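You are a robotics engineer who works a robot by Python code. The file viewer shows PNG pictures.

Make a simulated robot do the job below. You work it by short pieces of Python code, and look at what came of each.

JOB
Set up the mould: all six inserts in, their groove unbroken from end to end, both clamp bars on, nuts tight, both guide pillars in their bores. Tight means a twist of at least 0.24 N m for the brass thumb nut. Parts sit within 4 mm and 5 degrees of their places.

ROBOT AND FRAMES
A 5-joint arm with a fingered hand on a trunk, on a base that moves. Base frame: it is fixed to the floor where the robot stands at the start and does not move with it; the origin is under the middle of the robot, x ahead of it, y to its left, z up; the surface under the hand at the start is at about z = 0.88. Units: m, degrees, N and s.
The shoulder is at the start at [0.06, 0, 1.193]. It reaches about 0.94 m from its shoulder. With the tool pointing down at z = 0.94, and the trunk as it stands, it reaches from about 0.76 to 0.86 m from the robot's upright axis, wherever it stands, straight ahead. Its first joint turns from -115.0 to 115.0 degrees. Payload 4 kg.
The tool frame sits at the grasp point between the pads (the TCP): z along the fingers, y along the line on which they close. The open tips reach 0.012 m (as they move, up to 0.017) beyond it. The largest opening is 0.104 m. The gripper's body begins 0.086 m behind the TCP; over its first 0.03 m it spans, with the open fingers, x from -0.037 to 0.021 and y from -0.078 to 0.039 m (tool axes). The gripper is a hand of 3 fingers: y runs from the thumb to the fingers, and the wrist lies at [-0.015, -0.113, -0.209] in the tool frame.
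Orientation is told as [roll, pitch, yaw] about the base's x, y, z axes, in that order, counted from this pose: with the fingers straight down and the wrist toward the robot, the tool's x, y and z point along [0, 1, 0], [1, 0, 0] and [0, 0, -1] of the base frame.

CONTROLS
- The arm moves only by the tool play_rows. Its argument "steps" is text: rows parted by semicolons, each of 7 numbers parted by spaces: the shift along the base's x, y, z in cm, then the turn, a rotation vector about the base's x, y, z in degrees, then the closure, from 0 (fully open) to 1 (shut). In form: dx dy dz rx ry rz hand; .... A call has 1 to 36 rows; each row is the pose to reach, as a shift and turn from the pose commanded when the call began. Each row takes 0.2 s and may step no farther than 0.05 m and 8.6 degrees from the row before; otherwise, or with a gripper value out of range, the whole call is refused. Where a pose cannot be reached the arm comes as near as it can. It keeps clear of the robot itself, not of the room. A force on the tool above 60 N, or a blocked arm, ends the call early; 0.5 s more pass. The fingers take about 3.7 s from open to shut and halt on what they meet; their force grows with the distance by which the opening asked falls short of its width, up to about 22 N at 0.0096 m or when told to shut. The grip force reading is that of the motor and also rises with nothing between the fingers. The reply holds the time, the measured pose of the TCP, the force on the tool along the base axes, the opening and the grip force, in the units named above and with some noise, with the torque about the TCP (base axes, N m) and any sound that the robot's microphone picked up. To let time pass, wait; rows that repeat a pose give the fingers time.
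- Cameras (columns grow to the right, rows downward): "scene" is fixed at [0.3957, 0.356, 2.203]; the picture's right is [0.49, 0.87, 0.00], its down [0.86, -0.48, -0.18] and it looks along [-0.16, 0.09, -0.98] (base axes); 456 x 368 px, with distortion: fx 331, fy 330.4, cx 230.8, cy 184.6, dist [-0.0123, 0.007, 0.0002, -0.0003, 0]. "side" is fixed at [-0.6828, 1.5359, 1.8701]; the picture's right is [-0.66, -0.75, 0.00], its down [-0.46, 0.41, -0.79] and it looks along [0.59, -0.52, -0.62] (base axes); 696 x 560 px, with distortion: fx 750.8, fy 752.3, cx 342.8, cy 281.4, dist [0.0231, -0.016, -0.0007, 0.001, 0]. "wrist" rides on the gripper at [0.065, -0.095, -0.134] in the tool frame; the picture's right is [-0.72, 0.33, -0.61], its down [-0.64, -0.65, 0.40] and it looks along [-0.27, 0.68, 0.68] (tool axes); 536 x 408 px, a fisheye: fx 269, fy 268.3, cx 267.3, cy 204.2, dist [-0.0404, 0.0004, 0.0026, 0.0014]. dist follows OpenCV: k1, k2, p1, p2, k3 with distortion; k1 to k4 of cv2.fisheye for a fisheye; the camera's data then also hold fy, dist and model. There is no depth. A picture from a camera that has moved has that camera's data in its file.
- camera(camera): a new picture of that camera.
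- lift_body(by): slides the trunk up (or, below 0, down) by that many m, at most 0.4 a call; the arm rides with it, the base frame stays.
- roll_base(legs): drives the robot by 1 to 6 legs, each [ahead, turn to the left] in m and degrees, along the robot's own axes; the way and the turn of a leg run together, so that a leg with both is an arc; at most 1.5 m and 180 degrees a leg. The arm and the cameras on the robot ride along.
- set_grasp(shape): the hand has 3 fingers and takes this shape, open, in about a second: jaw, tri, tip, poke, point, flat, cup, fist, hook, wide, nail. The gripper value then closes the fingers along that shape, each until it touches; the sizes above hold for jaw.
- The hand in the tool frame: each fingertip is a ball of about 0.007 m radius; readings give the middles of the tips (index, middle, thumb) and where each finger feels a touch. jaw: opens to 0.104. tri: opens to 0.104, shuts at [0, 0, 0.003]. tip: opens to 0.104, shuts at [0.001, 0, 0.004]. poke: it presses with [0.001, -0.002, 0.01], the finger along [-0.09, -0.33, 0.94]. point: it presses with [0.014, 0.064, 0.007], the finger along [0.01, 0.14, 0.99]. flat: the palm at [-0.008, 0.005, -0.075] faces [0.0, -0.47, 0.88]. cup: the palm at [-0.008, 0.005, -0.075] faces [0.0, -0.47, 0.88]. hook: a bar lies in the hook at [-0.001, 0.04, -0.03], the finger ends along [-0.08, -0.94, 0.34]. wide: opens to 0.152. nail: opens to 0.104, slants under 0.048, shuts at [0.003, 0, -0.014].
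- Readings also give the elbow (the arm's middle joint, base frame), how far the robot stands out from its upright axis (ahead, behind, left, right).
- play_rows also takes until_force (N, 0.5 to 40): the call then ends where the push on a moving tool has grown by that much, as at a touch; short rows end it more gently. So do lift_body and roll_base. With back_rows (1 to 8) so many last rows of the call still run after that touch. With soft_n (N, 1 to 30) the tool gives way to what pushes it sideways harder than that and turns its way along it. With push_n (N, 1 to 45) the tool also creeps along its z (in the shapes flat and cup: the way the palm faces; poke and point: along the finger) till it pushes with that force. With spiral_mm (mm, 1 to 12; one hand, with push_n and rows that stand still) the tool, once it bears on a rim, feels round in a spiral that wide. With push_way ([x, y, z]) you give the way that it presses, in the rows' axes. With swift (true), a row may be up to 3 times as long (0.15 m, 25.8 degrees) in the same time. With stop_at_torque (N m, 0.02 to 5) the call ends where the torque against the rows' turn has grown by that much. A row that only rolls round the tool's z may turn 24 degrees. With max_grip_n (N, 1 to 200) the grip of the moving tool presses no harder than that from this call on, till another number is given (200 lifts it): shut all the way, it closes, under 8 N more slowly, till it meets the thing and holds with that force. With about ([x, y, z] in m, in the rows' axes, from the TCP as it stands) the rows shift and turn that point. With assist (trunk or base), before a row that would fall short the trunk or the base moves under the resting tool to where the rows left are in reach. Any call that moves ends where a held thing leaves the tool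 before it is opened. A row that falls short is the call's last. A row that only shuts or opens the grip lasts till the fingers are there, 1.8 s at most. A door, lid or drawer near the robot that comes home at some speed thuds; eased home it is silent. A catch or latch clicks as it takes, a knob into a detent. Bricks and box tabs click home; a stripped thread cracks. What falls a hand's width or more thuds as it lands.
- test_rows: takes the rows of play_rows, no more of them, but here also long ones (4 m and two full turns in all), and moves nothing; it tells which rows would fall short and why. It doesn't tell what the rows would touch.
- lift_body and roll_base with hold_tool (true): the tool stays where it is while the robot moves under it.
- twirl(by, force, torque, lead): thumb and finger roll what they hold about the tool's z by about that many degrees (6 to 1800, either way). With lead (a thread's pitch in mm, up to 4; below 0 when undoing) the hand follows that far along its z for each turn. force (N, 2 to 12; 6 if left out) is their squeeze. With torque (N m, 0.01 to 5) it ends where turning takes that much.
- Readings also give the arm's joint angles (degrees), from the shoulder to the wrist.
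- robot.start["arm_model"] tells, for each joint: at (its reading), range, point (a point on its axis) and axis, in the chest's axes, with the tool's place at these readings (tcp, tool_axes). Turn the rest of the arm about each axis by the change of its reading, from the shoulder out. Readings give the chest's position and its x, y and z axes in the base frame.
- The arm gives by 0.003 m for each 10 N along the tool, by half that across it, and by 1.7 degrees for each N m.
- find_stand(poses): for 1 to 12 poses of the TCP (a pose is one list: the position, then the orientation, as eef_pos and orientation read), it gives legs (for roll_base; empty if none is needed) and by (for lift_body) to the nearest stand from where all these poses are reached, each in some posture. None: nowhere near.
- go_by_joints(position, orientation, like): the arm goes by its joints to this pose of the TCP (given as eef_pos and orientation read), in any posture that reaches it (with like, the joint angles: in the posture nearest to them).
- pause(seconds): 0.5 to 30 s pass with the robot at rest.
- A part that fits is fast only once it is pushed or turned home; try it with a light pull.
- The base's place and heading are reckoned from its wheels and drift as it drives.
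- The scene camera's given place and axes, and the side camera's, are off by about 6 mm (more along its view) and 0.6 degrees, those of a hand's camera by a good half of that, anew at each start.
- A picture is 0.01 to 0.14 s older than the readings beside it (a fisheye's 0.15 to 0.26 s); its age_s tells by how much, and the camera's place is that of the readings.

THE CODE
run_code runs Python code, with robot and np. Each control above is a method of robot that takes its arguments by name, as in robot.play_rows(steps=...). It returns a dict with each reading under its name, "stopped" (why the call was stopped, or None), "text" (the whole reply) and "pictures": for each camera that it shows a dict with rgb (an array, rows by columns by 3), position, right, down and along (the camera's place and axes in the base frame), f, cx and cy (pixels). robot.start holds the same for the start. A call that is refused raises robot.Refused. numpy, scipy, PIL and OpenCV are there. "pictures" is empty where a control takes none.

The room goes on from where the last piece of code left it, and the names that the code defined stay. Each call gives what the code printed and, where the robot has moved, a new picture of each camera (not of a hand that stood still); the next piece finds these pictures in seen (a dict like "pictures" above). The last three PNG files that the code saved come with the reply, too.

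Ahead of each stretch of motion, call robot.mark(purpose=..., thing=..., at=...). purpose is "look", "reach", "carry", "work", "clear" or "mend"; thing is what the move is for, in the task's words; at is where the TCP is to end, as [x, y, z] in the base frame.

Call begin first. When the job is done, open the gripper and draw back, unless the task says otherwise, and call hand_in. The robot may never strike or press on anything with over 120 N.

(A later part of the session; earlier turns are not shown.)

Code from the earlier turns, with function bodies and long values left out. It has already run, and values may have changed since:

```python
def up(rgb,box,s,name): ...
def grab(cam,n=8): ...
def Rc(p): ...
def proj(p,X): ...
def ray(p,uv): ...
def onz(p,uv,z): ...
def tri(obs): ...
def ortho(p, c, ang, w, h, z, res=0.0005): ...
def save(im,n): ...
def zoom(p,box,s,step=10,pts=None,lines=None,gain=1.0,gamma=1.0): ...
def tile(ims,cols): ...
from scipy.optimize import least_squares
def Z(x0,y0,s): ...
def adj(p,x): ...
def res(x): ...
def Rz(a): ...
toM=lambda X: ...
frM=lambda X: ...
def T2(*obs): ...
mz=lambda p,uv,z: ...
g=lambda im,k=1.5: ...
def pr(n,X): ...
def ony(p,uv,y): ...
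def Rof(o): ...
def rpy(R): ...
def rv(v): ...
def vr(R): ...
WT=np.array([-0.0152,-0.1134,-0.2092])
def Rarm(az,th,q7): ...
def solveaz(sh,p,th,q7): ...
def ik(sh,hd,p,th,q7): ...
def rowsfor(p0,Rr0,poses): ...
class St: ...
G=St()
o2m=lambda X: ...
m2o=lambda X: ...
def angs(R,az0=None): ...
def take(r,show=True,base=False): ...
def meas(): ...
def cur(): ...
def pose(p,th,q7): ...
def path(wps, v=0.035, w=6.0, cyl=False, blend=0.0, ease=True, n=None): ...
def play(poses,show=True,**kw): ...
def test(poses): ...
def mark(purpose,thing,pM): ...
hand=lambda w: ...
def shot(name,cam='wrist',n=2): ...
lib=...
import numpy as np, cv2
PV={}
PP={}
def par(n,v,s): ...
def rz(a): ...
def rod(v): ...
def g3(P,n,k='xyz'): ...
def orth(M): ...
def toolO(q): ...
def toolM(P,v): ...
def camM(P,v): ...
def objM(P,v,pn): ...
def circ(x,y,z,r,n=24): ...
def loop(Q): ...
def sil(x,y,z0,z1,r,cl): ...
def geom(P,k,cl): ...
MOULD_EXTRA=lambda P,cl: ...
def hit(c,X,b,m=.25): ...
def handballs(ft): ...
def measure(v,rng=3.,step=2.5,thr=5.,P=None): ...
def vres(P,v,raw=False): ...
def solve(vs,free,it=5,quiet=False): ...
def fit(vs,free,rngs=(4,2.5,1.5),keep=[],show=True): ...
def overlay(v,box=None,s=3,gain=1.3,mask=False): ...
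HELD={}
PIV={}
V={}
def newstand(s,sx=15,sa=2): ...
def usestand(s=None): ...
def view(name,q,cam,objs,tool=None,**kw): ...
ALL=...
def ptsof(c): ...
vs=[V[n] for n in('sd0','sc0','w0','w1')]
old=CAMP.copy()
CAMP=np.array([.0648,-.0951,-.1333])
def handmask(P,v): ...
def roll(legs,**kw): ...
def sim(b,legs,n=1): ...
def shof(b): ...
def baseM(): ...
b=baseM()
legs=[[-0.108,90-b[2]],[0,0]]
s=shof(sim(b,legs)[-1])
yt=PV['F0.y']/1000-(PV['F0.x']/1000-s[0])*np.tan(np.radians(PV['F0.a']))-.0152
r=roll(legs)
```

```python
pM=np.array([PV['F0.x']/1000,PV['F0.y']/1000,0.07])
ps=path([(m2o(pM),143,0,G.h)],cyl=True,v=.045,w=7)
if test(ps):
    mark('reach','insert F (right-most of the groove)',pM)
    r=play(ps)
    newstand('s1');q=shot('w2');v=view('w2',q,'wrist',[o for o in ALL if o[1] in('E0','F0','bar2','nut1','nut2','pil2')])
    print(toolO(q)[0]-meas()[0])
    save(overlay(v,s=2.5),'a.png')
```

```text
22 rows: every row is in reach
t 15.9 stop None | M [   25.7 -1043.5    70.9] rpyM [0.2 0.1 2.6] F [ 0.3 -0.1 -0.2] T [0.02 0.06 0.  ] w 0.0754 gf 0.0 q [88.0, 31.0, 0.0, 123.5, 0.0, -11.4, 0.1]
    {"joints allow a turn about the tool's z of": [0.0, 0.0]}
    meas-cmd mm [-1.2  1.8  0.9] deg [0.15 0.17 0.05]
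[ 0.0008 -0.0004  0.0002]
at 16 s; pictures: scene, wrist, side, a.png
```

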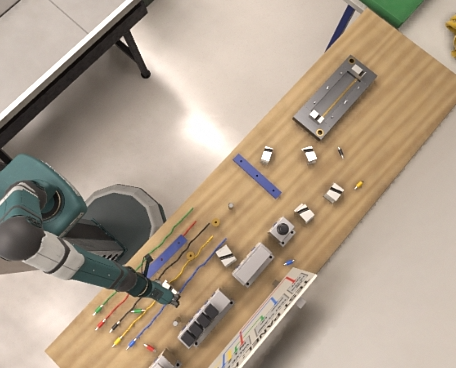

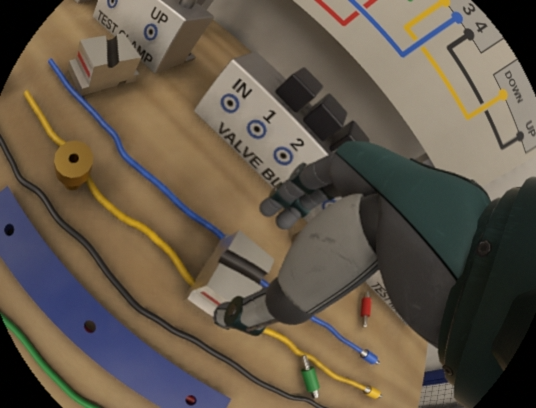

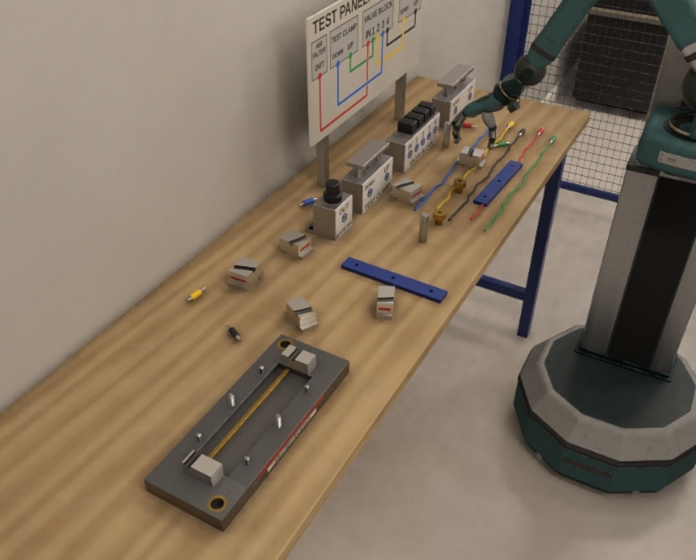

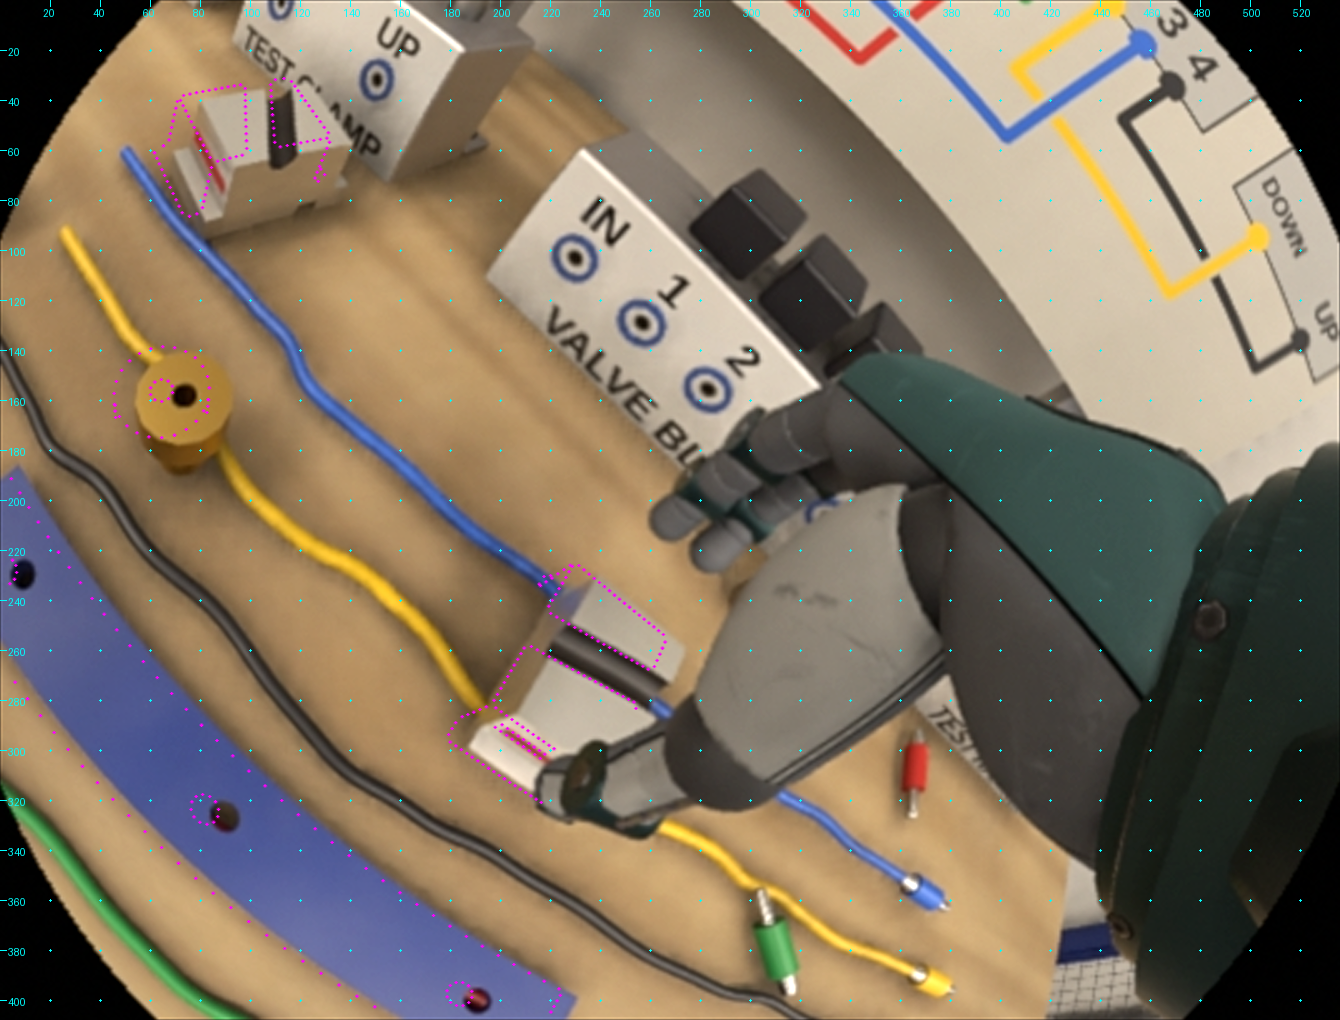

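```python
def coarse(v,pn,dx=24,da=3,st=2.,sa=.75):
    # pn: a stand or an object pose name; grid search on x,y,a
    measure(v,2,step=4,thr=-1);S_=[]
    gx=[cv2.Sobel(cv2.GaussianBlur(ch,(0,0),.7),-1,1,0)/8 for ch in v['lab']];gy=[cv2.Sobel(cv2.GaussianBlur(ch,(0,0),.7),-1,0,1)/8 for ch in v['lab']]
    J=[sum(a*b for a,b in zip(p,q)) for p,q in((gx,gx),(gx,gy),(gy,gy))];m=J[0]+J[2]+36
    C2=cv2.GaussianBlur((J[0]-J[2])/m,(0,0),1.2);S2=cv2.GaussianBlur(2*J[1]/m,(0,0),1.2);M=handmask(PV,v);C2[M>0]=0;S2[M>0]=0
    Xs=[];Ns=[];isst=pn==v['stand']
    for k,on,I,T,u,n,wt in v['meas']:
        if (isst and on in HELD) or (not isst and on!=pn): continue
        p,R=objM(PV,v,on);c=camM(PV,v);E,_=geom(PV,k,(c['position']-p)@R);Xs.append((E[I,0]*(1-T)+E[I,1]*T)@R.T+p);Ns.append(n)
    X=np.concatenate(Xs);n=np.concatenate(Ns);c2=n[:,0]**2-n[:,1]**2;s2=2*n[:,0]*n[:,1];piv=g3(PV,pn)*[1,1,0]
    gr=np.arange(-dx,dx+.1,st);D=np.array([(x,y,0) for x in gr for y in gr]);best=(-9,)
    for a in np.arange(-da,da+.01,sa):
        Y=((X[None]-piv-D[:,None])@rz(a)+piv) if isst else ((X-piv)@rz(a).T+piv)[None]+D[:,None]
        U=proj(c,Y).astype(np.float32);sc=(cv2.remap(C2,U[...,0],U[...,1],1)*c2+cv2.remap(S2,U[...,0],U[...,1],1)*s2).mean(1);j=sc.argmax()
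        if sc[j]>best[0]: best=(sc[j],D[j,0],D[j,1],a)
    print('coarse',pn,np.round(best,2))
    PV[pn+'.x']+=best[1];PV[pn+'.y']+=best[2]
    if pn+'.a' in PV: PV[pn+'.a']+=best[3]
coarse(v,'s1');fit([v],['s1.*'],(3,2))
wz=Z(0,0,2.5);v['pts']=[('UP',wz(377,80)),('IN',wz(575,258)),('one',wz(642,323))]
vs.append(v)
for n,val in[('L',56),('H',36),('b.d',90),('b.t',8),('m.z',28),('m.Z',54),('hf',10)]: PP[n]=(val,.15)
sd=fit(vs,[n for n in PV],(2,1.5,1.2));usestand()
p,R=toolM(PV,v);tips=p+np.array(G.r['fingertips'])*1000@R.T;c=camM(PV,v)
def ring(c,X,r):
    d=X-c['position'];d/=np.linalg.norm(d);a=np.cross(d,[0,0,1]);a/=np.linalg.norm(a);b=np.cross(d,a);t=np.linspace(0,6.3,30)
    return proj(c,X+r*(np.outer(np.cos(t),a)+np.outer(np.sin(t),b)))
save(overlay(v,(170,180,330,340),7),'a.png');save(zoom(q,(170,160,350,340),6,step=20,lines=[ring(c,X,7) for X in tips],gain=1.4),'b.png')
print(p,rpy(R),G.r['fingertips'])
```

```text
coarse s1 [ 0.58 -2.    8.    0.75]
s1.x=24.88(0.04) s1.y=-1038.04(0.05) s1.a=-17.86(0.02) s1.z=-1.03(0.08)
   w2 370 med 0.13;
side.x=-1.06(1.47) side.y=-2.90(0.86) side.z=0.15(2.23) side.u=0.06(0.05) side.v=0.00(0.07) side.w=0.12(0.05) scene.x=0.24(5.63) scene.y=3.35(2.92) scene.z=-3.33(1.89) scene.u=-0.05(0.12) scene.v=-0.02(0.25) scene.w=0.08(0.05) he.x=-0.77(1.57) he.y=-0.79(0.95) he.z=1.29(2.13) he.u=-0.18(0.05) he.v=-0.03(0.05) he.w=-0.10(0.29) he.f=-0.00(0.00) zt=880.80(2.13) s0.x=47.49(0.97) s0.y=-955.76(2.19) s0.a=-19.00(0.29) s0.z=0.37(0.23) L=56.12(0.11) Lf=72.25(0.23) H=36.04(0.11) hf=10.00(0.13) gw=13.27(0.11) rw=0.70(0.01) rz=24.51(0.42) rh=0.47(0.59) m.W=149.79(0.31) m.L=388.65(0.56) m.z=27.92(0.13) m.px=71.50(1.00) m.py=250.46(0.48) m.Z=54.07(0.13) m.e=28.67(0.29) m.gl=18.05(0.29) m.gr=6.16(0.37) m.bx=51.56(0.21) m.by=173.39(0.25) m.br=9.61(0.14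) m.bR=15.27(0.15) b.W=36.08(0.09) b.L=239.78(0.35) b.t=7.89(0.12) b.d=89.92(0.11) b.r=4.29(0.07) b.r0=4.26(0.08) n.H=30.86(0.22) n.R=15.75(0.07) n.h=3.91(0.09) n.z=18.00(2.00) n.r=8.44(0.59) p.H=71.92(0.50) p.r=9.71(0.23) p.t=7.92(0.28) A0.x=-49.15(0.42) A0.y=-391.46(0.59) A0.a=-66.97(0.71) A.wd=32.64(0.51) A.gl=-19.13(0.91) A.gr=-12.42(0.87) B0.x=80.84(0.41) B0.y=-273.99(0.48) B0.a=151.63(0.75) B.wd=36.21(0.60) B.gl=19.08(1.01) B.gr=11.69(0.92) C0.x=254.03(0.75) C0.y=-327.85(0.58) C0.a=-86.33(1.24) C.wd=47.07(1.17) C.gl=-11.57(1.10) C.gr=0.29(1.03) D0.x=220.21(0.60) D0.y=-472.11(0.77) D0.a=-7.96(0.97) D.wd=44.45(0.98) D.gl=-6.13(1.15) D.gr=-19.35(1.29) E0.x=100.89(0.62) E0.y=-803.57(0.83) E0.a=-12.43(0.19) E.wd=50.18(0.21) E.gl=11.61(0.25) E.gr=-6.19(0.21) F0.x=26.32(0.78) F0.y=-1044.95(1.05) F0.a=2.01(0.17) F.wd=40.28(0.20) F.gl=0.41(0.17) F.gr=7.11(0.20) bar1.x=-21.08(0.41) bar1.y=-481.59(0.55) bar1.a=88.86(0.12) bar2.x=-75.27(0.73) bar2.y=-980.75(0.97) bar2.a=-2.57(0.07) nut1.x=-15.89(0.58) nut1.y=-735.22(0.79) nut2.x=-1.42(0.68) nut2.y=-893.47(0.91) pil1.x=-13.63(0.57) pil1.y=-649.49(0.78) pil2.x=124.31(0.94) pil2.y=-1099.79(1.48) s1.x=24.81(1.06) s1.y=-1037.47(2.23) s1.a=-17.95(0.29) s1.z=-0.39(0.23)
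   sd0 943 med 0.08;   sc0 601 med 0.15;   w0 556 med 0.18;   w1 342 med 0.07;   w2 367 med 0.08;
[   24.7905 -1036.0211    70.3305] [ 0.0728 -0.0031  3.4868] [[0.0061, 0.044, 0.0058], [-0.011, 0.044, 0.0042], [-0.0004, -0.0448, 0.003]]
at 16 s; pictures: a.png, b.png
```

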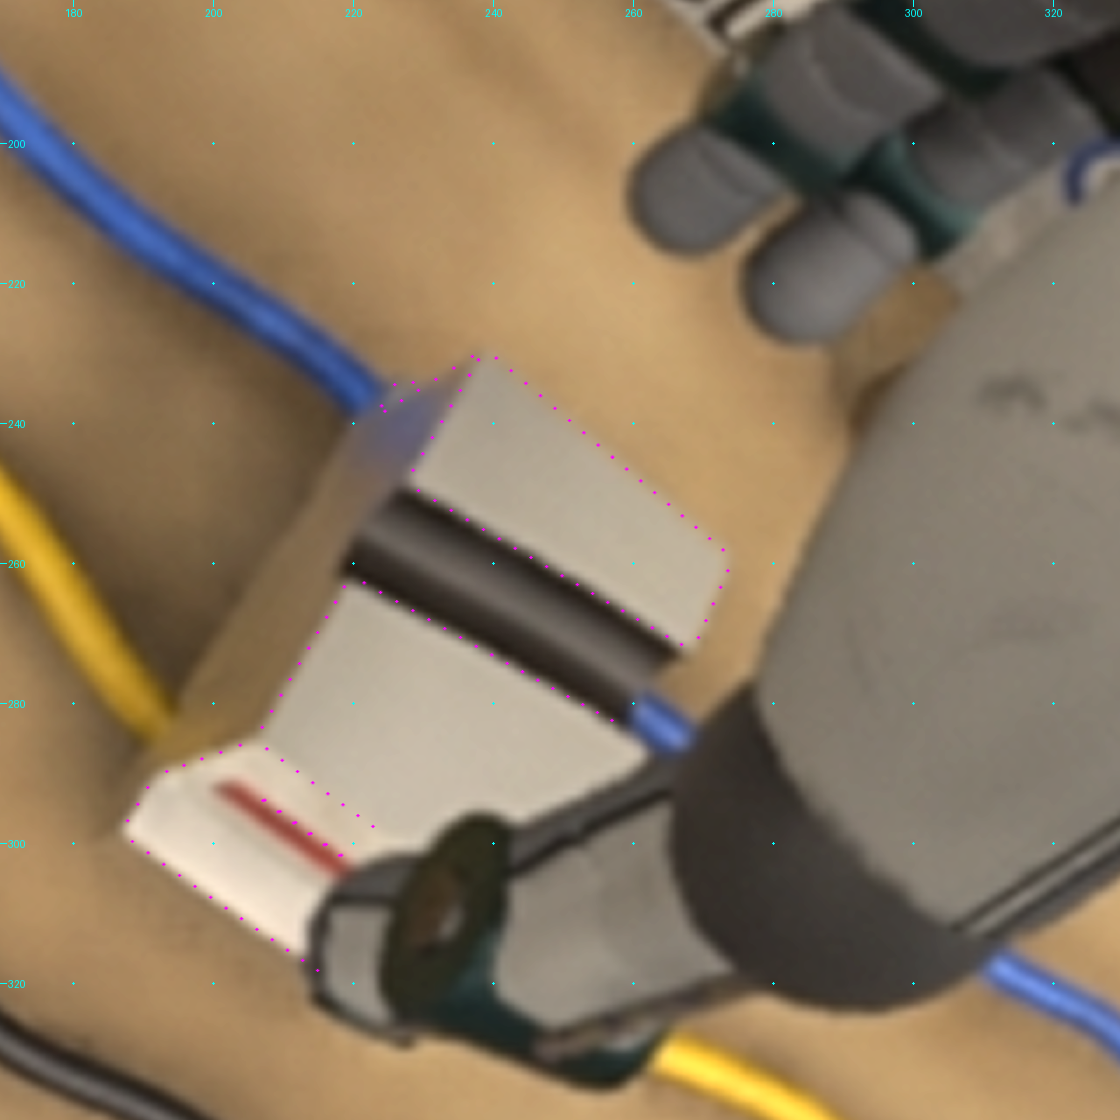

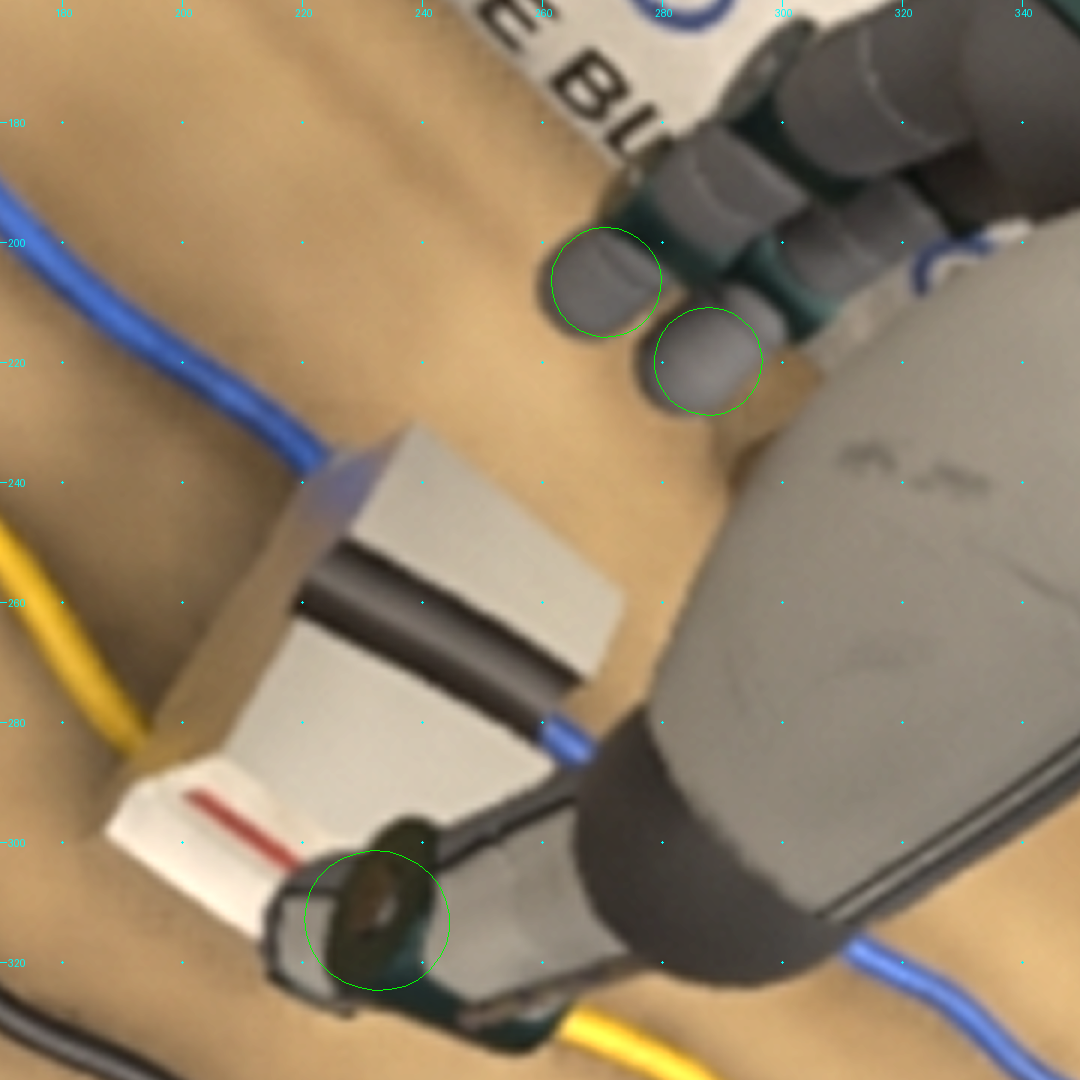

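```python
def sync(v=None):
    # take the tool pose from the latest readings and wrist picture as the commanded one
    p,R=meas()
    if v is not None:
        p2,R2=v['tool'];p=p2;R=R2
    G.cmd=(p,R)
def forY(pM,yaw,pitch=0,flip=False):
    # arm angles that put the closing line at this yaw (mould frame); pitch>0 raises the finger side
    p=m2o(pM);a=np.radians(yaw-G.a);e=np.radians(pitch);y=np.array([np.cos(a)*np.cos(e),np.sin(a)*np.cos(e),np.sin(e)])
    o=least_squares(lambda x:pose(p,*x)[1][:,1]-y,[217,180*flip] if flip else [143,0]);return p,*o.x
sync(v)
print(G.sh,cur(),vr(pose(*cur())[1]@G.cmd[1].T))
pM=np.array([PV['F0.x']+.4,PV['F0.y']+1,31.5])/1000
g_=forY(pM,PV['F0.a']);print(g_)
ps=path([(g_[0]+[0,0,.022],*g_[1:],G.h),(*g_,G.h)],v=.012,blend=.01)
if test(ps):
    mark('reach','insert F (right-most of the groove)',pM)
    r=play(ps)
    r=play([(*G.cmd,1.0)]);print(r['text'])
    q=shot('w3');v=view('w3',q,'wrist',[('F','F0'),('bar','bar2'),('nut','nut2'),('E','E0')])
    print(toolO(q)[0]-meas()[0],toolO(q)[0]-G.cmd[0])
    save(overlay(v,s=2.5),'a.png')
```

```text
[-0.0378 -0.115   1.1925] (array([0.428 , 0.0857, 0.9515]), np.float64(142.99685769431744), np.float64(0.12103991609108222)) [-0.     -0.      0.0483]
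(array([0.4322, 0.0788, 0.9127]), np.float64(142.9970564642951), np.float64(0.8377110409718801))
6 rows: every row is in reach
t 17.5 stop None | M [   26.6 -1044.2    31.1] rpyM [0.3 0.2 2.3] F [ 0.1 -0.   0.3] T [ 0.02 -0.02  0.01] w 0.0754 gf 0.0 q [89.0, 37.3, 0.0, 122.0, 0.0, -16.1, 0.6]
    {"joints allow a turn about the tool's z of": [0.0, 0.0]}
    meas-cmd mm [-0.  -0.3 -0.4] deg [-0.26  0.12  0.34]
t 19.6 stop None | M [   26.6 -1044.3    30.6] rpyM [0.3 0.2 2.3] F [-0.5  0.1  0.3] T [-0.02  0.04  0.  ] w 0.0479 gf 21.8 q [89.0, 37.3, 0.0, 122.0, 0.0, -16.2, 0.5]
    {'mean force': [0.18, 0.25, 0.06], 'touch': [[0.0059, 0.0287, 0.0044], [-0.011, 0.0281, 0.0031], [0.0002, -0.0284, 0.0033]], "joints allow a turn about the tool's z of": [0.0, 0.0]}
    meas-cmd mm [-0.  -0.4 -0.9] deg [-0.26  0.12  0.34]
time: 19.6
eef_pos: [0.4322, 0.0784, 0.9118]
orientation: [0.3, 0.2, 20.3]
force: [-0.5, -0.1, 0.3]
mean force: [0.18, 0.25, 0.06]
ft_torque: [-0.03, 0.03, 0.0]
gripper_width: 0.0479
grasp_force: 21.8
shape: jaw
fingertips: [[0.0066, 0.0323, 0.0034], [-0.0108, 0.0321, 0.0035], [0.0011, -0.0324, 0.0034]]
touch: [[0.0059, 0.0287, 0.0044], [-0.011, 0.0281, 0.0031], [0.0002, -0.0284, 0.0033]]
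joint angles: [89.0, 37.3, 0.0, 122.0, 0.0, -16.2, 0.5]
elbow: [0.1822, -0.0341, 1.4396]
joints allow a turn about the tool's z of: [0.0, 0.0]
trunk travel left (down, up): [-0.706, 0.284]
robot x, y, heading: [-0.0176, -0.1752, 109.7]
stands out: [0.286, 0.286, 0.326, 0.575]
chest position: [-0.0175, -0.1713, 1.1925]
chest axes: [[-0.3356, 0.942, 0.0], [-0.942, -0.3356, 0.0002], [0.0001, 0.0001, 1.0]]
[ 0.001   0.0012 -0.0003] [ 0.0009  0.0008 -0.0012]
at 20 s; pictures: scene, wrist, side, a.png
```

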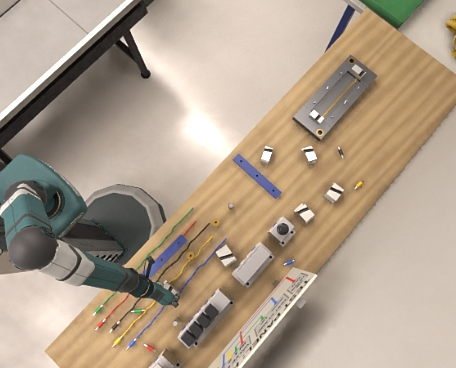

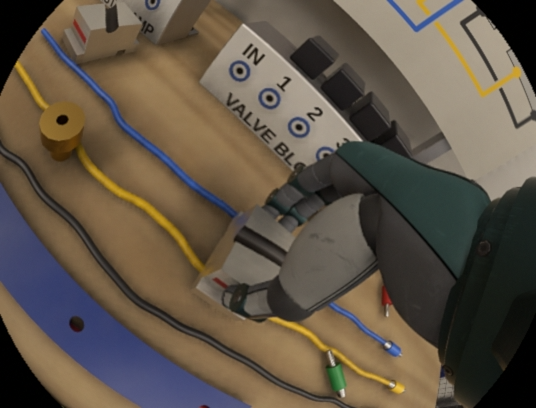

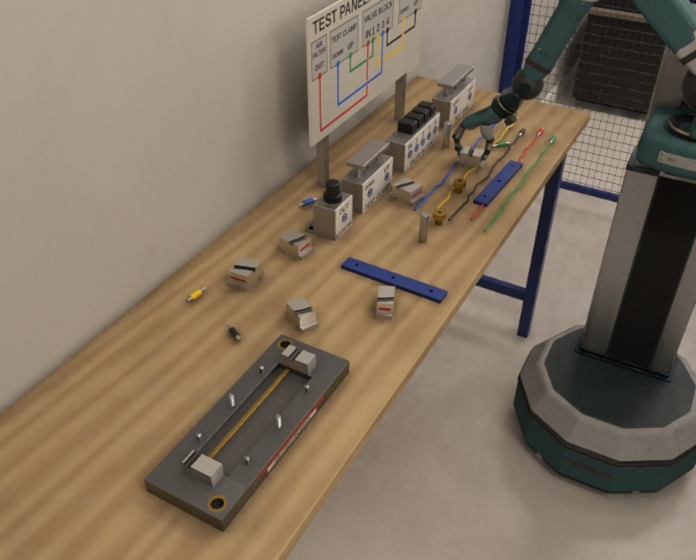

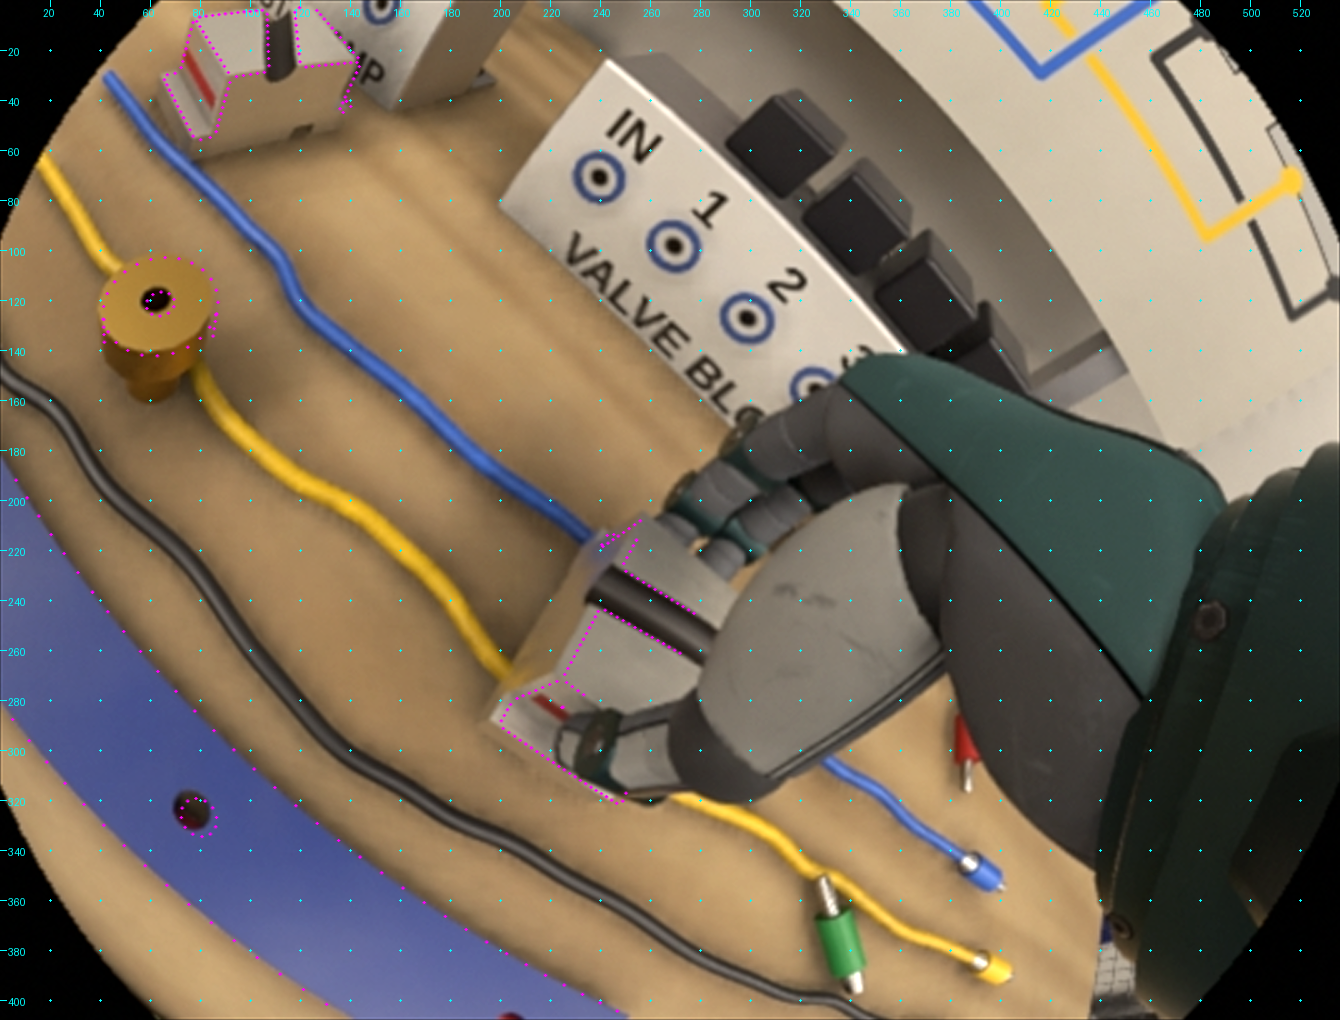

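```python
def toolM(P,v):
    s=v['stand'];A=rz(P[s+'.a']);p,R=v['tool'];n='v_'+v.get('nz',v['name'])
    return A@(p*1000-PIV[s])+np.array([P[s+'.x'],P[s+'.y'],-P['zt']+P[s+'.z']])+g3(P,n),rod(g3(P,n,'uvw'))@A@R
def fk(r):
    q=r['joint angles'];ax=np.array(r['chest axes']);hd=np.degrees(np.arctan2(ax[0][1],ax[0][0]));sh=np.array(r['chest position'])+.06*ax[0]
    u=np.radians(q[1]+6.28);f=np.radians(q[1]+q[3]-6.02);az=hd-q[0];R=Rarm(az,q[1]+q[3]+q[5],q[6])
    return sh+rz(az)@np.array([.3415*np.sin(u)+.3566*np.sin(f),0,.3415*np.cos(u)+.3566*np.cos(f)])-R@WT,R
def fused(q):
    L=[toolO(q),(np.array(q['r']['eef_pos']),Rof(q['r']['orientation'])),fk(q['r'])]
    return np.mean([a for a,b in L],0),orth(sum(b for a,b in L))
def addnoise(name):
    for c in 'xyz': par(f'v_{name}.{c}',0,.5)
    for c in 'uvw': par(f'v_{name}.{c}',0,.1)
def view(name,q,cam,objs,like=None,**kw):
    v=dict(name=name,pic=q,cam=cam,objs=list(objs),stand=G.stand,**kw)
    if cam=='wrist': v['tool']=fused(q);addnoise(name)
    elif like is not None: v['tool']=like['tool'];v['nz']=like['name']
    V[name]=v;return v
for v in V.values():
    if v['cam']=='wrist':
        q=v['pic'];v['tool']=fused(q);addnoise(v['name'])
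        print(v['name'],[(np.round((a-v['tool'][0])*1000,1),np.round(vr(b@v['tool'][1].T),2)) for a,b in[toolO(q),(np.array(q['r']['eef_pos']),Rof(q['r']['orientation'])),fk(q['r'])]])
def sync(v):
    usestand(v['stand']);p,R=toolM(PV,v);G.cmd=(m2o(p/1000),rz(-G.a)@R)
par('rz',24,2);par('rh',6,.5)
for c in 'xya': par('F1.'+c,PV['F0.'+c],3)
v=V['w3'];v['objs'][0]=('F','F1');v['pts']=[('IN',wz(599,177)),('one',wz(674,246))];vs.append(v)
fit([v],['v_w3.*','F1.*'],(4,2),show=False)
fit(vs,[n for n in PV],(1.5,1.2),show=False);sync(v)
print({k:round(PV[k],2) for k in PV if k.startswith(('he.','zt','v_','F','rz','rh'))})
def hold(pn,src,v):
    tp,tR=toolM(PV,v);p,R=objM(PV,v,src);B=tR.T@R;HELD[pn]=B;x=R.T@(p-tp)
    for c,e in zip('xyz',x): par(f'{pn}.{c}',e,1.5)
    for c in 'uva': par(f'{pn}.{c}',0,2)
hold('Fh','F1',v);print(g3(PV,'Fh'))
G.n=3
def look(objs,free=(),occ=(),new=False,rngs=(3,1.5,1.2),show=True,dx=24,**kw):
    G.n+=1;nm=f'w{G.n}'
    if new: newstand('s'+nm);G.sv=[]
    v=view(nm,shot(nm),'wrist',objs,occ=list(occ),**kw)
    if new: coarse(v,G.stand,dx=dx)
    fit([v],[f'v_{nm}.*']+([G.stand+'.*'] if new else [])+list(free),rngs,show=show);sync(v);G.v=v
    p,R=toolM(PV,v);print(nm,'tool M',np.round(p,1),np.round(rpy(R),2))
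    for k,pn in objs:
        if pn in HELD: p,R=objM(PV,v,pn);print('   held',pn,np.round(p,2),np.round(vr(R),2))
    return v
p,th,q7=cur();ps=path([(p+[0,0,.095],th,q7,1)],v=.02)
mark('carry','insert F (right-most of the groove)',[0,-.105,.049])
r=play(ps)
v=look([('F','Fh'),('bar','bar2'),('nut','nut2'),('E','E0')],['Fh.*'])
save(overlay(v,(170,180,330,340),7),'a.png')
```

```text
w0 [(array([ 0.4,  0.3, -0.4]), array([ 0.02,  0.05, -0.01])), (array([0.1, 0.2, 0.1]), array([-0.04, -0.1 , -0.01])), (array([-0.5, -0.6,  0.4]), array([0.02, 0.05, 0.01]))]
w1 [(array([-0.3,  0.3, -0.2]), array([ 0.  , -0.03,  0.09])), (array([ 0.3, -0.2,  0.2]), array([ 0.03, -0.03, -0.12])), (array([ 0. , -0.1, -0. ]), array([-0.03,  0.06,  0.04]))]
w2 [(array([ 0.4, -0.2,  0.3]), array([-0.01, -0.08, -0.05])), (array([-0.3,  0.2,  0.1]), array([0.07, 0.06, 0.01])), (array([-0.1, -0. , -0.4]), array([-0.06,  0.01,  0.04]))]
w3 [(array([ 0.3,  0.6, -0.3]), array([ 0.1 ,  0.02, -0.05])), (array([-0.7, -0.5,  0. ]), array([-0.07,  0.03,  0.07])), (array([ 0.4, -0.1,  0.3]), array([-0.03, -0.06, -0.02]))]
{'he.x': -0.77, 'he.y': -1.14, 'he.z': 0.98, 'he.u': -0.17, 'he.v': 0.02, 'he.w': -0.1, 'he.f': -0.0, 'zt': 880.6, 'rz': 27.08, 'rh': 5.9, 'F0.x': 26.35, 'F0.y': -1045.58, 'F0.a': 2.0, 'F.wd': 40.34, 'F.gl': 0.2, 'F.gr': 7.26, 'v_w0.x': 0.06, 'v_w0.y': -0.04, 'v_w0.z': 0.16, 'v_w0.u': 0.02, 'v_w0.v': -0.04, 'v_w0.w': -0.04, 'v_w1.x': -0.06, 'v_w1.y': 0.04, 'v_w1.z': 0.12, 'v_w1.u': -0.01, 'v_w1.v': 0.04, 'v_w1.w': 0.05, 'v_w2.x': 0.13, 'v_w2.y': 0.72, 'v_w2.z': -0.32, 'v_w2.u': 0.02, 'v_w2.v': -0.02, 'v_w2.w': 0.07, 'v_w3.x': -0.13, 'v_w3.y': -0.71, 'v_w3.z': 0.0, 'v_w3.u': 0.01, 'v_w3.v': 0.0, 'v_w3.w': -0.06, 'F1.x': 26.0, 'F1.y': -1045.44, 'F1.a': 1.77}
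[ -1.6524   0.9765 -31.064 ]
t 21.3 stop None | M [   25.6 -1046.8   124.8] rpyM [0.3 0.2 2.2] F [ 0.6 -0.4 -2.1] T [0.02 0.   0.04] w 0.0476 gf 21.6 q [89.1, 23.0, 0.0, 123.3, 0.0, -3.2, 0.5]
    {'touch': [[0.005, 0.0282, 0.0036], [-0.0108, 0.0279, 0.0037], [0.0004, -0.0277, 0.0029]], "joints allow a turn about the tool's z of": [0.0, 0.0]}
    meas-cmd mm [-1.9 -1.  -1.3] deg [-0.08  0.03  0.13]
Fh.x=-1.73(0.23) Fh.y=1.16(0.23) Fh.z=-31.32(0.32) Fh.u=0.83(0.35) Fh.v=-0.50(0.37) Fh.a=-0.43(0.20) v_w4.x=-0.12(0.16) v_w4.y=-0.20(0.15) v_w4.z=-3.30(0.21) v_w4.u=-0.19(0.06) v_w4.v=-0.09(0.07) v_w4.w=-0.03(0.03)
   w4 346 med 0.08;
w4 tool M [   26.6 -1046.9   122.2] [0.12 0.03 2.11]
   held Fh [   24.92 -1045.94    90.86] [ 0.61 -0.61  1.3 ]
at 21 s; pictures: scene, wrist, side, a.png
```

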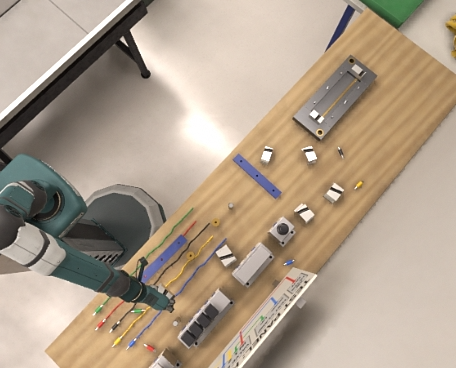

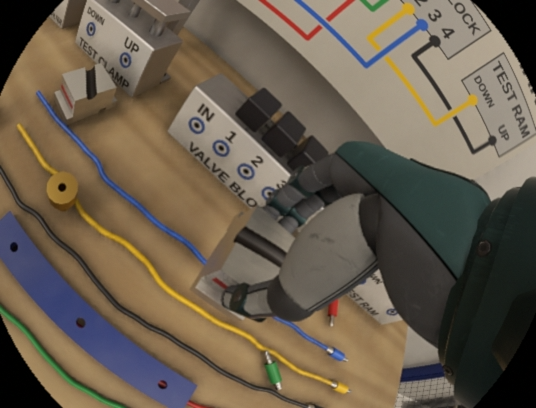

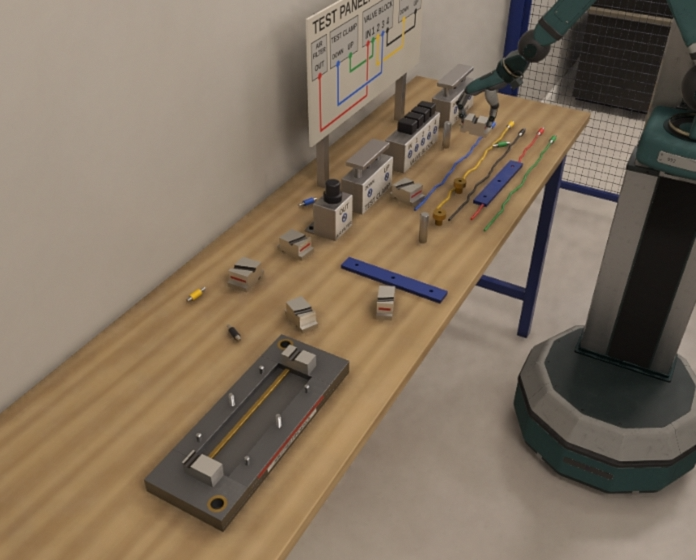

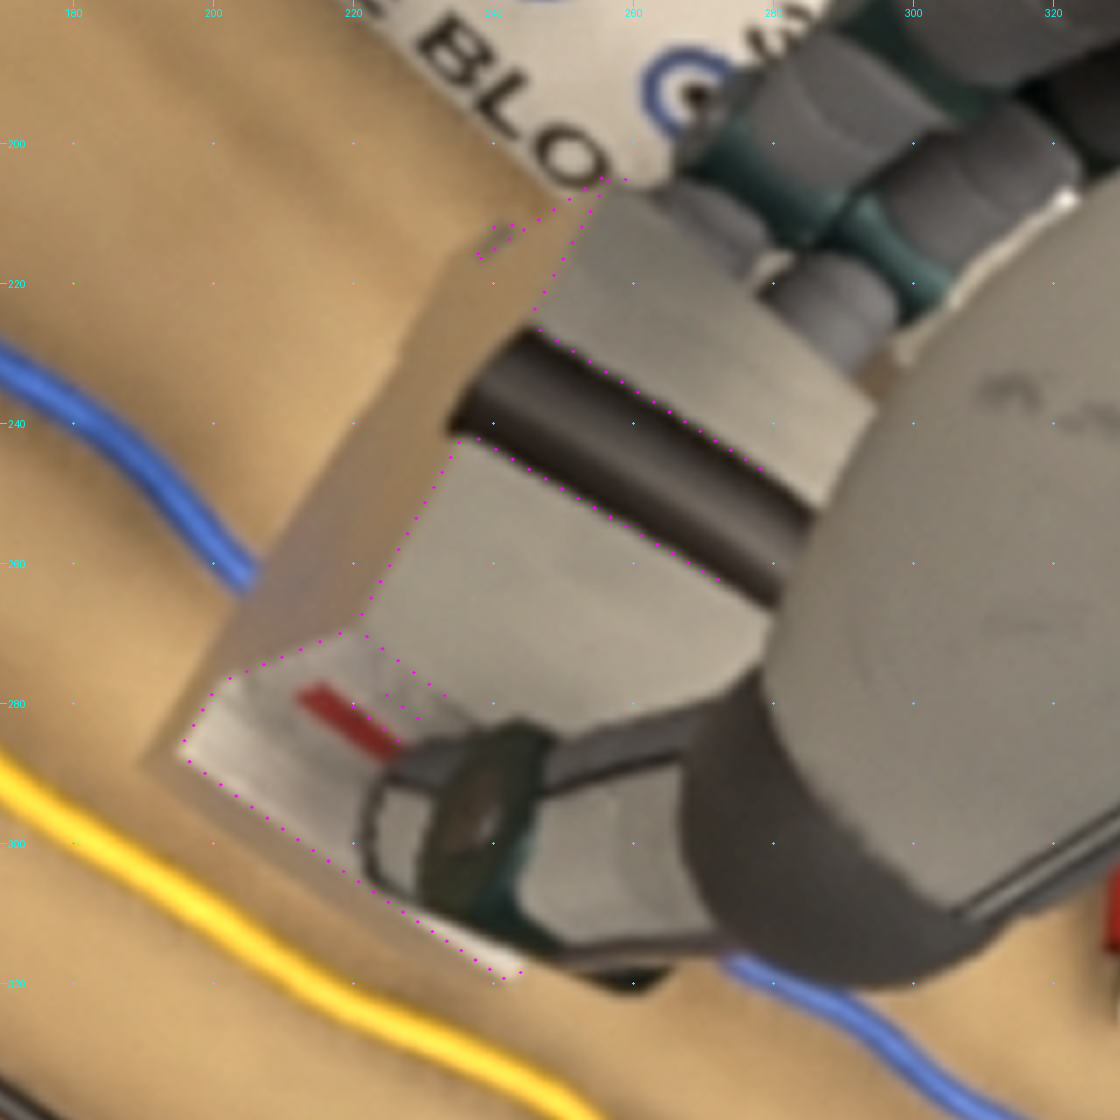

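```python
lib=lib.replace("        B=[((-l,-w,0),(l,w,H)),","        E+=loop([(-lf,w,0),(lf,w,0),(lf,-w,0),(-lf,-w,0)])\n        B=[((-l,-w,0),(l,w,H)),")
lib=lib.replace("(k in 'ABCDEF' and i>=18 and ln[i]<30)","(k in 'ABCDEF' and ((i>=18 and ln[i]<26) or (i>=20 and pn not in HELD)))")
import re
def redef(name):
    m=re.search(r'^def '+name+r'\(.*?(?=^\S)',lib+'\nX',re.S|re.M);s=lib[lib.index('def '+name+'('):];L=s.split('\n');n=1
    while n<len(L) and (L[n].startswith(' ') or not L[n]): n+=1
    exec('\n'.join(L[:n]),globals())
redef('geom');redef('measure')
par('rz',21.3,1);par('rh',6,.5)
for nm in('w1','w2','w4'):
    for c in 'xyz': PP[f'v_{nm}.{c}']=(0,2.)
    PP[f'v_{nm}.w']=(0,.3)
vs.append(V['w4']);PP['Fh.x']=(.2,.3)
fit(vs,[n for n in PV],(2,1.2),show=False)
print({k:round(PV[k],2) for k in PV if k.startswith(('he.','zt','v_','F','rz','rh','Lf'))})
usestand();G.cmd=V['w4']['tool']
def tool_for(pn,pM,yaw=0,tilt=(0,0)):
    # tool pose (mould frame, m) that puts the held thing at pM (mm)
    B=HELD[pn];Ro=B@rod([PV[pn+'.u'],PV[pn+'.v'],0])@rz(PV.get(pn+'.a',0));R=rod([*tilt,0])@rz(yaw)@Ro.T
    return (np.array(pM)-R@B@g3(PV,pn))/1000,R
def line_for(pn,pM,yaw=0):
    p,R=tool_for(pn,pM,yaw);az,th,q7=angs(R,0);return (p+R@WT)[:2],az,th,q7
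def lane_leg(W,az,xl=-.48,turn=None):
    b=baseM();n=np.array([-np.sin(np.radians(az)),np.cos(np.radians(az))])
    if turn is None:
        def f(x):
            e=sim(b,[x])[-1];return [(shof(e)-W)@n*1000,(e[0]-xl)/.02,(e[2]-90)/1.5]
        return [least_squares(f,[0.1,0]).x]
    return [[least_squares(lambda x:(shof(sim(b,[[x[0],turn]])[-1])-W)@n,[0.1]).x[0],turn]]
W,az,th,q7=line_for('Fh',[0,-101,18]);print(W,az,th,q7,baseM())
legs=lane_leg(W,az);print(legs,sim(baseM(),legs))
mark('carry','insert F (right-most of the groove)',[0,-.105,.049])
r=roll(legs)
```

```text
{'he.x': -0.44, 'he.y': 0.71, 'he.z': 0.95, 'he.u': -0.2, 'he.v': 0.01, 'he.w': -0.07, 'he.f': 0.0, 'zt': 880.7, 'Lf': 72.32, 'rz': 21.13, 'rh': 6.28, 'F0.x': 26.39, 'F0.y': -1045.49, 'F0.a': 1.96, 'F.wd': 40.28, 'F.gl': 0.16, 'F.gr': 7.34, 'v_w0.x': 0.05, 'v_w0.y': -0.07, 'v_w0.z': 0.18, 'v_w0.u': 0.01, 'v_w0.v': -0.04, 'v_w0.w': -0.01, 'v_w1.x': -0.83, 'v_w1.y': 1.16, 'v_w1.z': 0.22, 'v_w1.u': 0.0, 'v_w1.v': 0.04, 'v_w1.w': 0.1, 'v_w2.x': 0.24, 'v_w2.y': 1.32, 'v_w2.z': -0.29, 'v_w2.u': 0.02, 'v_w2.v': -0.01, 'v_w2.w': 0.12, 'v_w3.x': -0.02, 'v_w3.y': -0.08, 'v_w3.z': 0.03, 'v_w3.u': 0.01, 'v_w3.v': 0.0, 'v_w3.w': -0.01, 'F1.x': 26.03, 'F1.y': -1045.39, 'F1.a': 1.72, 'Fh.x': 0.17, 'Fh.y': 1.06, 'Fh.z': -31.12, 'Fh.u': 0.22, 'Fh.v': -0.71, 'Fh.a': -0.84, 'v_w4.x': 0.1, 'v_w4.y': 0.11, 'v_w4.z': -3.94, 'v_w4.u': -0.01, 'v_w4.v': -0.02, 'v_w4.w': 0.03}
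[-0.1097 -0.12  ] 1.412718383577019 143.85338044049837 0.2521298725709519 [-0.4798 -1.1452 91.5821]
[array([ 0.956 , -2.0205])] [[-0.4893 -0.1894 89.5616]]
t 26.5 stop None | M [   7.1 -125.8  124.6] rpyM [0.3 0.2 1.6] F [-0.4  0.5 -2.5] T [-0.02 -0.02 -0.05] w 0.0473 gf 21.5 q [89.0, 23.0, 0.0, 123.4, 0.0, -3.2, 0.5]
    {'touch': [[0.0056, 0.028, 0.0043], [-0.0114, 0.028, 0.0034], [-0.0008, -0.028, 0.0031]]}
    base M [-0.5   -0.216 90.926] shoulder M [-0.501 -0.156  0.312]
at 26 s; pictures: scene, wrist, side
```

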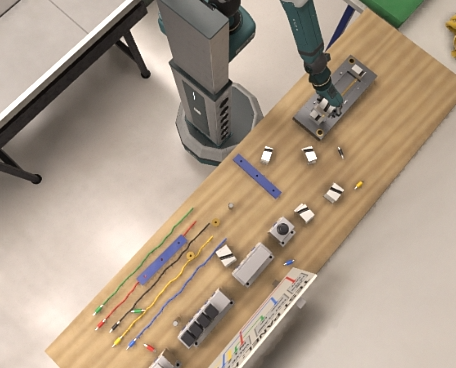

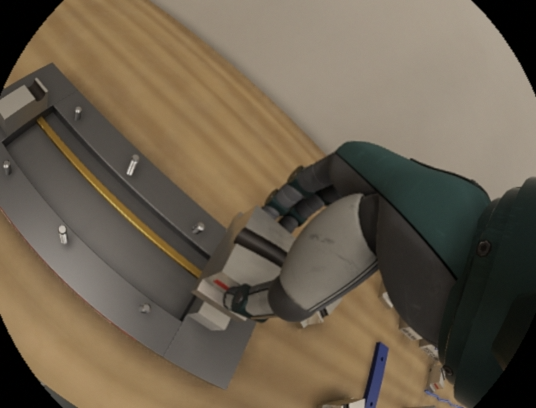

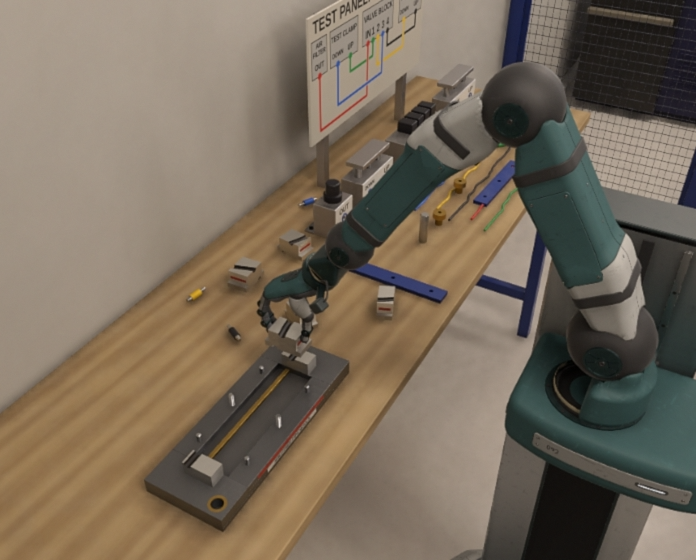

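```python
v=look([('mould',None),('F','Fh'),('bar','bar1')],new=True,dx=36)
save(overlay(v,(0,50,270,400),3.6),'a.png');save(zoom(v['pic'],(0,60,170,260),6,step=20,gain=1.6),'b.png');save(zoom(v['pic'],(100,190,280,400),6,step=20,gain=1.6),'c.png')
print(baseM(),o2m(G.sh))
```

```text
coarse sw5 [0.54 0.   4.   0.  ]
sw5.x=5.94(0.52) sw5.y=-122.31(0.51) sw5.a=-18.37(0.10) sw5.z=0.10(0.26) v_w5.x=-0.00(0.50) v_w5.y=0.00(0.50) v_w5.z=0.29(0.26) v_w5.u=0.05(0.02) v_w5.v=-0.10(0.07) v_w5.w=-0.00(0.10)
   w5 376 med 0.08;
w5 tool M [   5.7 -120.9  125.7] [0.34 0.05 1.19]
   held Fh [   5.95 -119.83   94.57] [ 0.2  -0.8  -0.02]
[-0.5012 -0.2093 90.5738] [-0.5018 -0.1493  0.3118]
at 26 s; pictures: a.png, b.png, c.png
```

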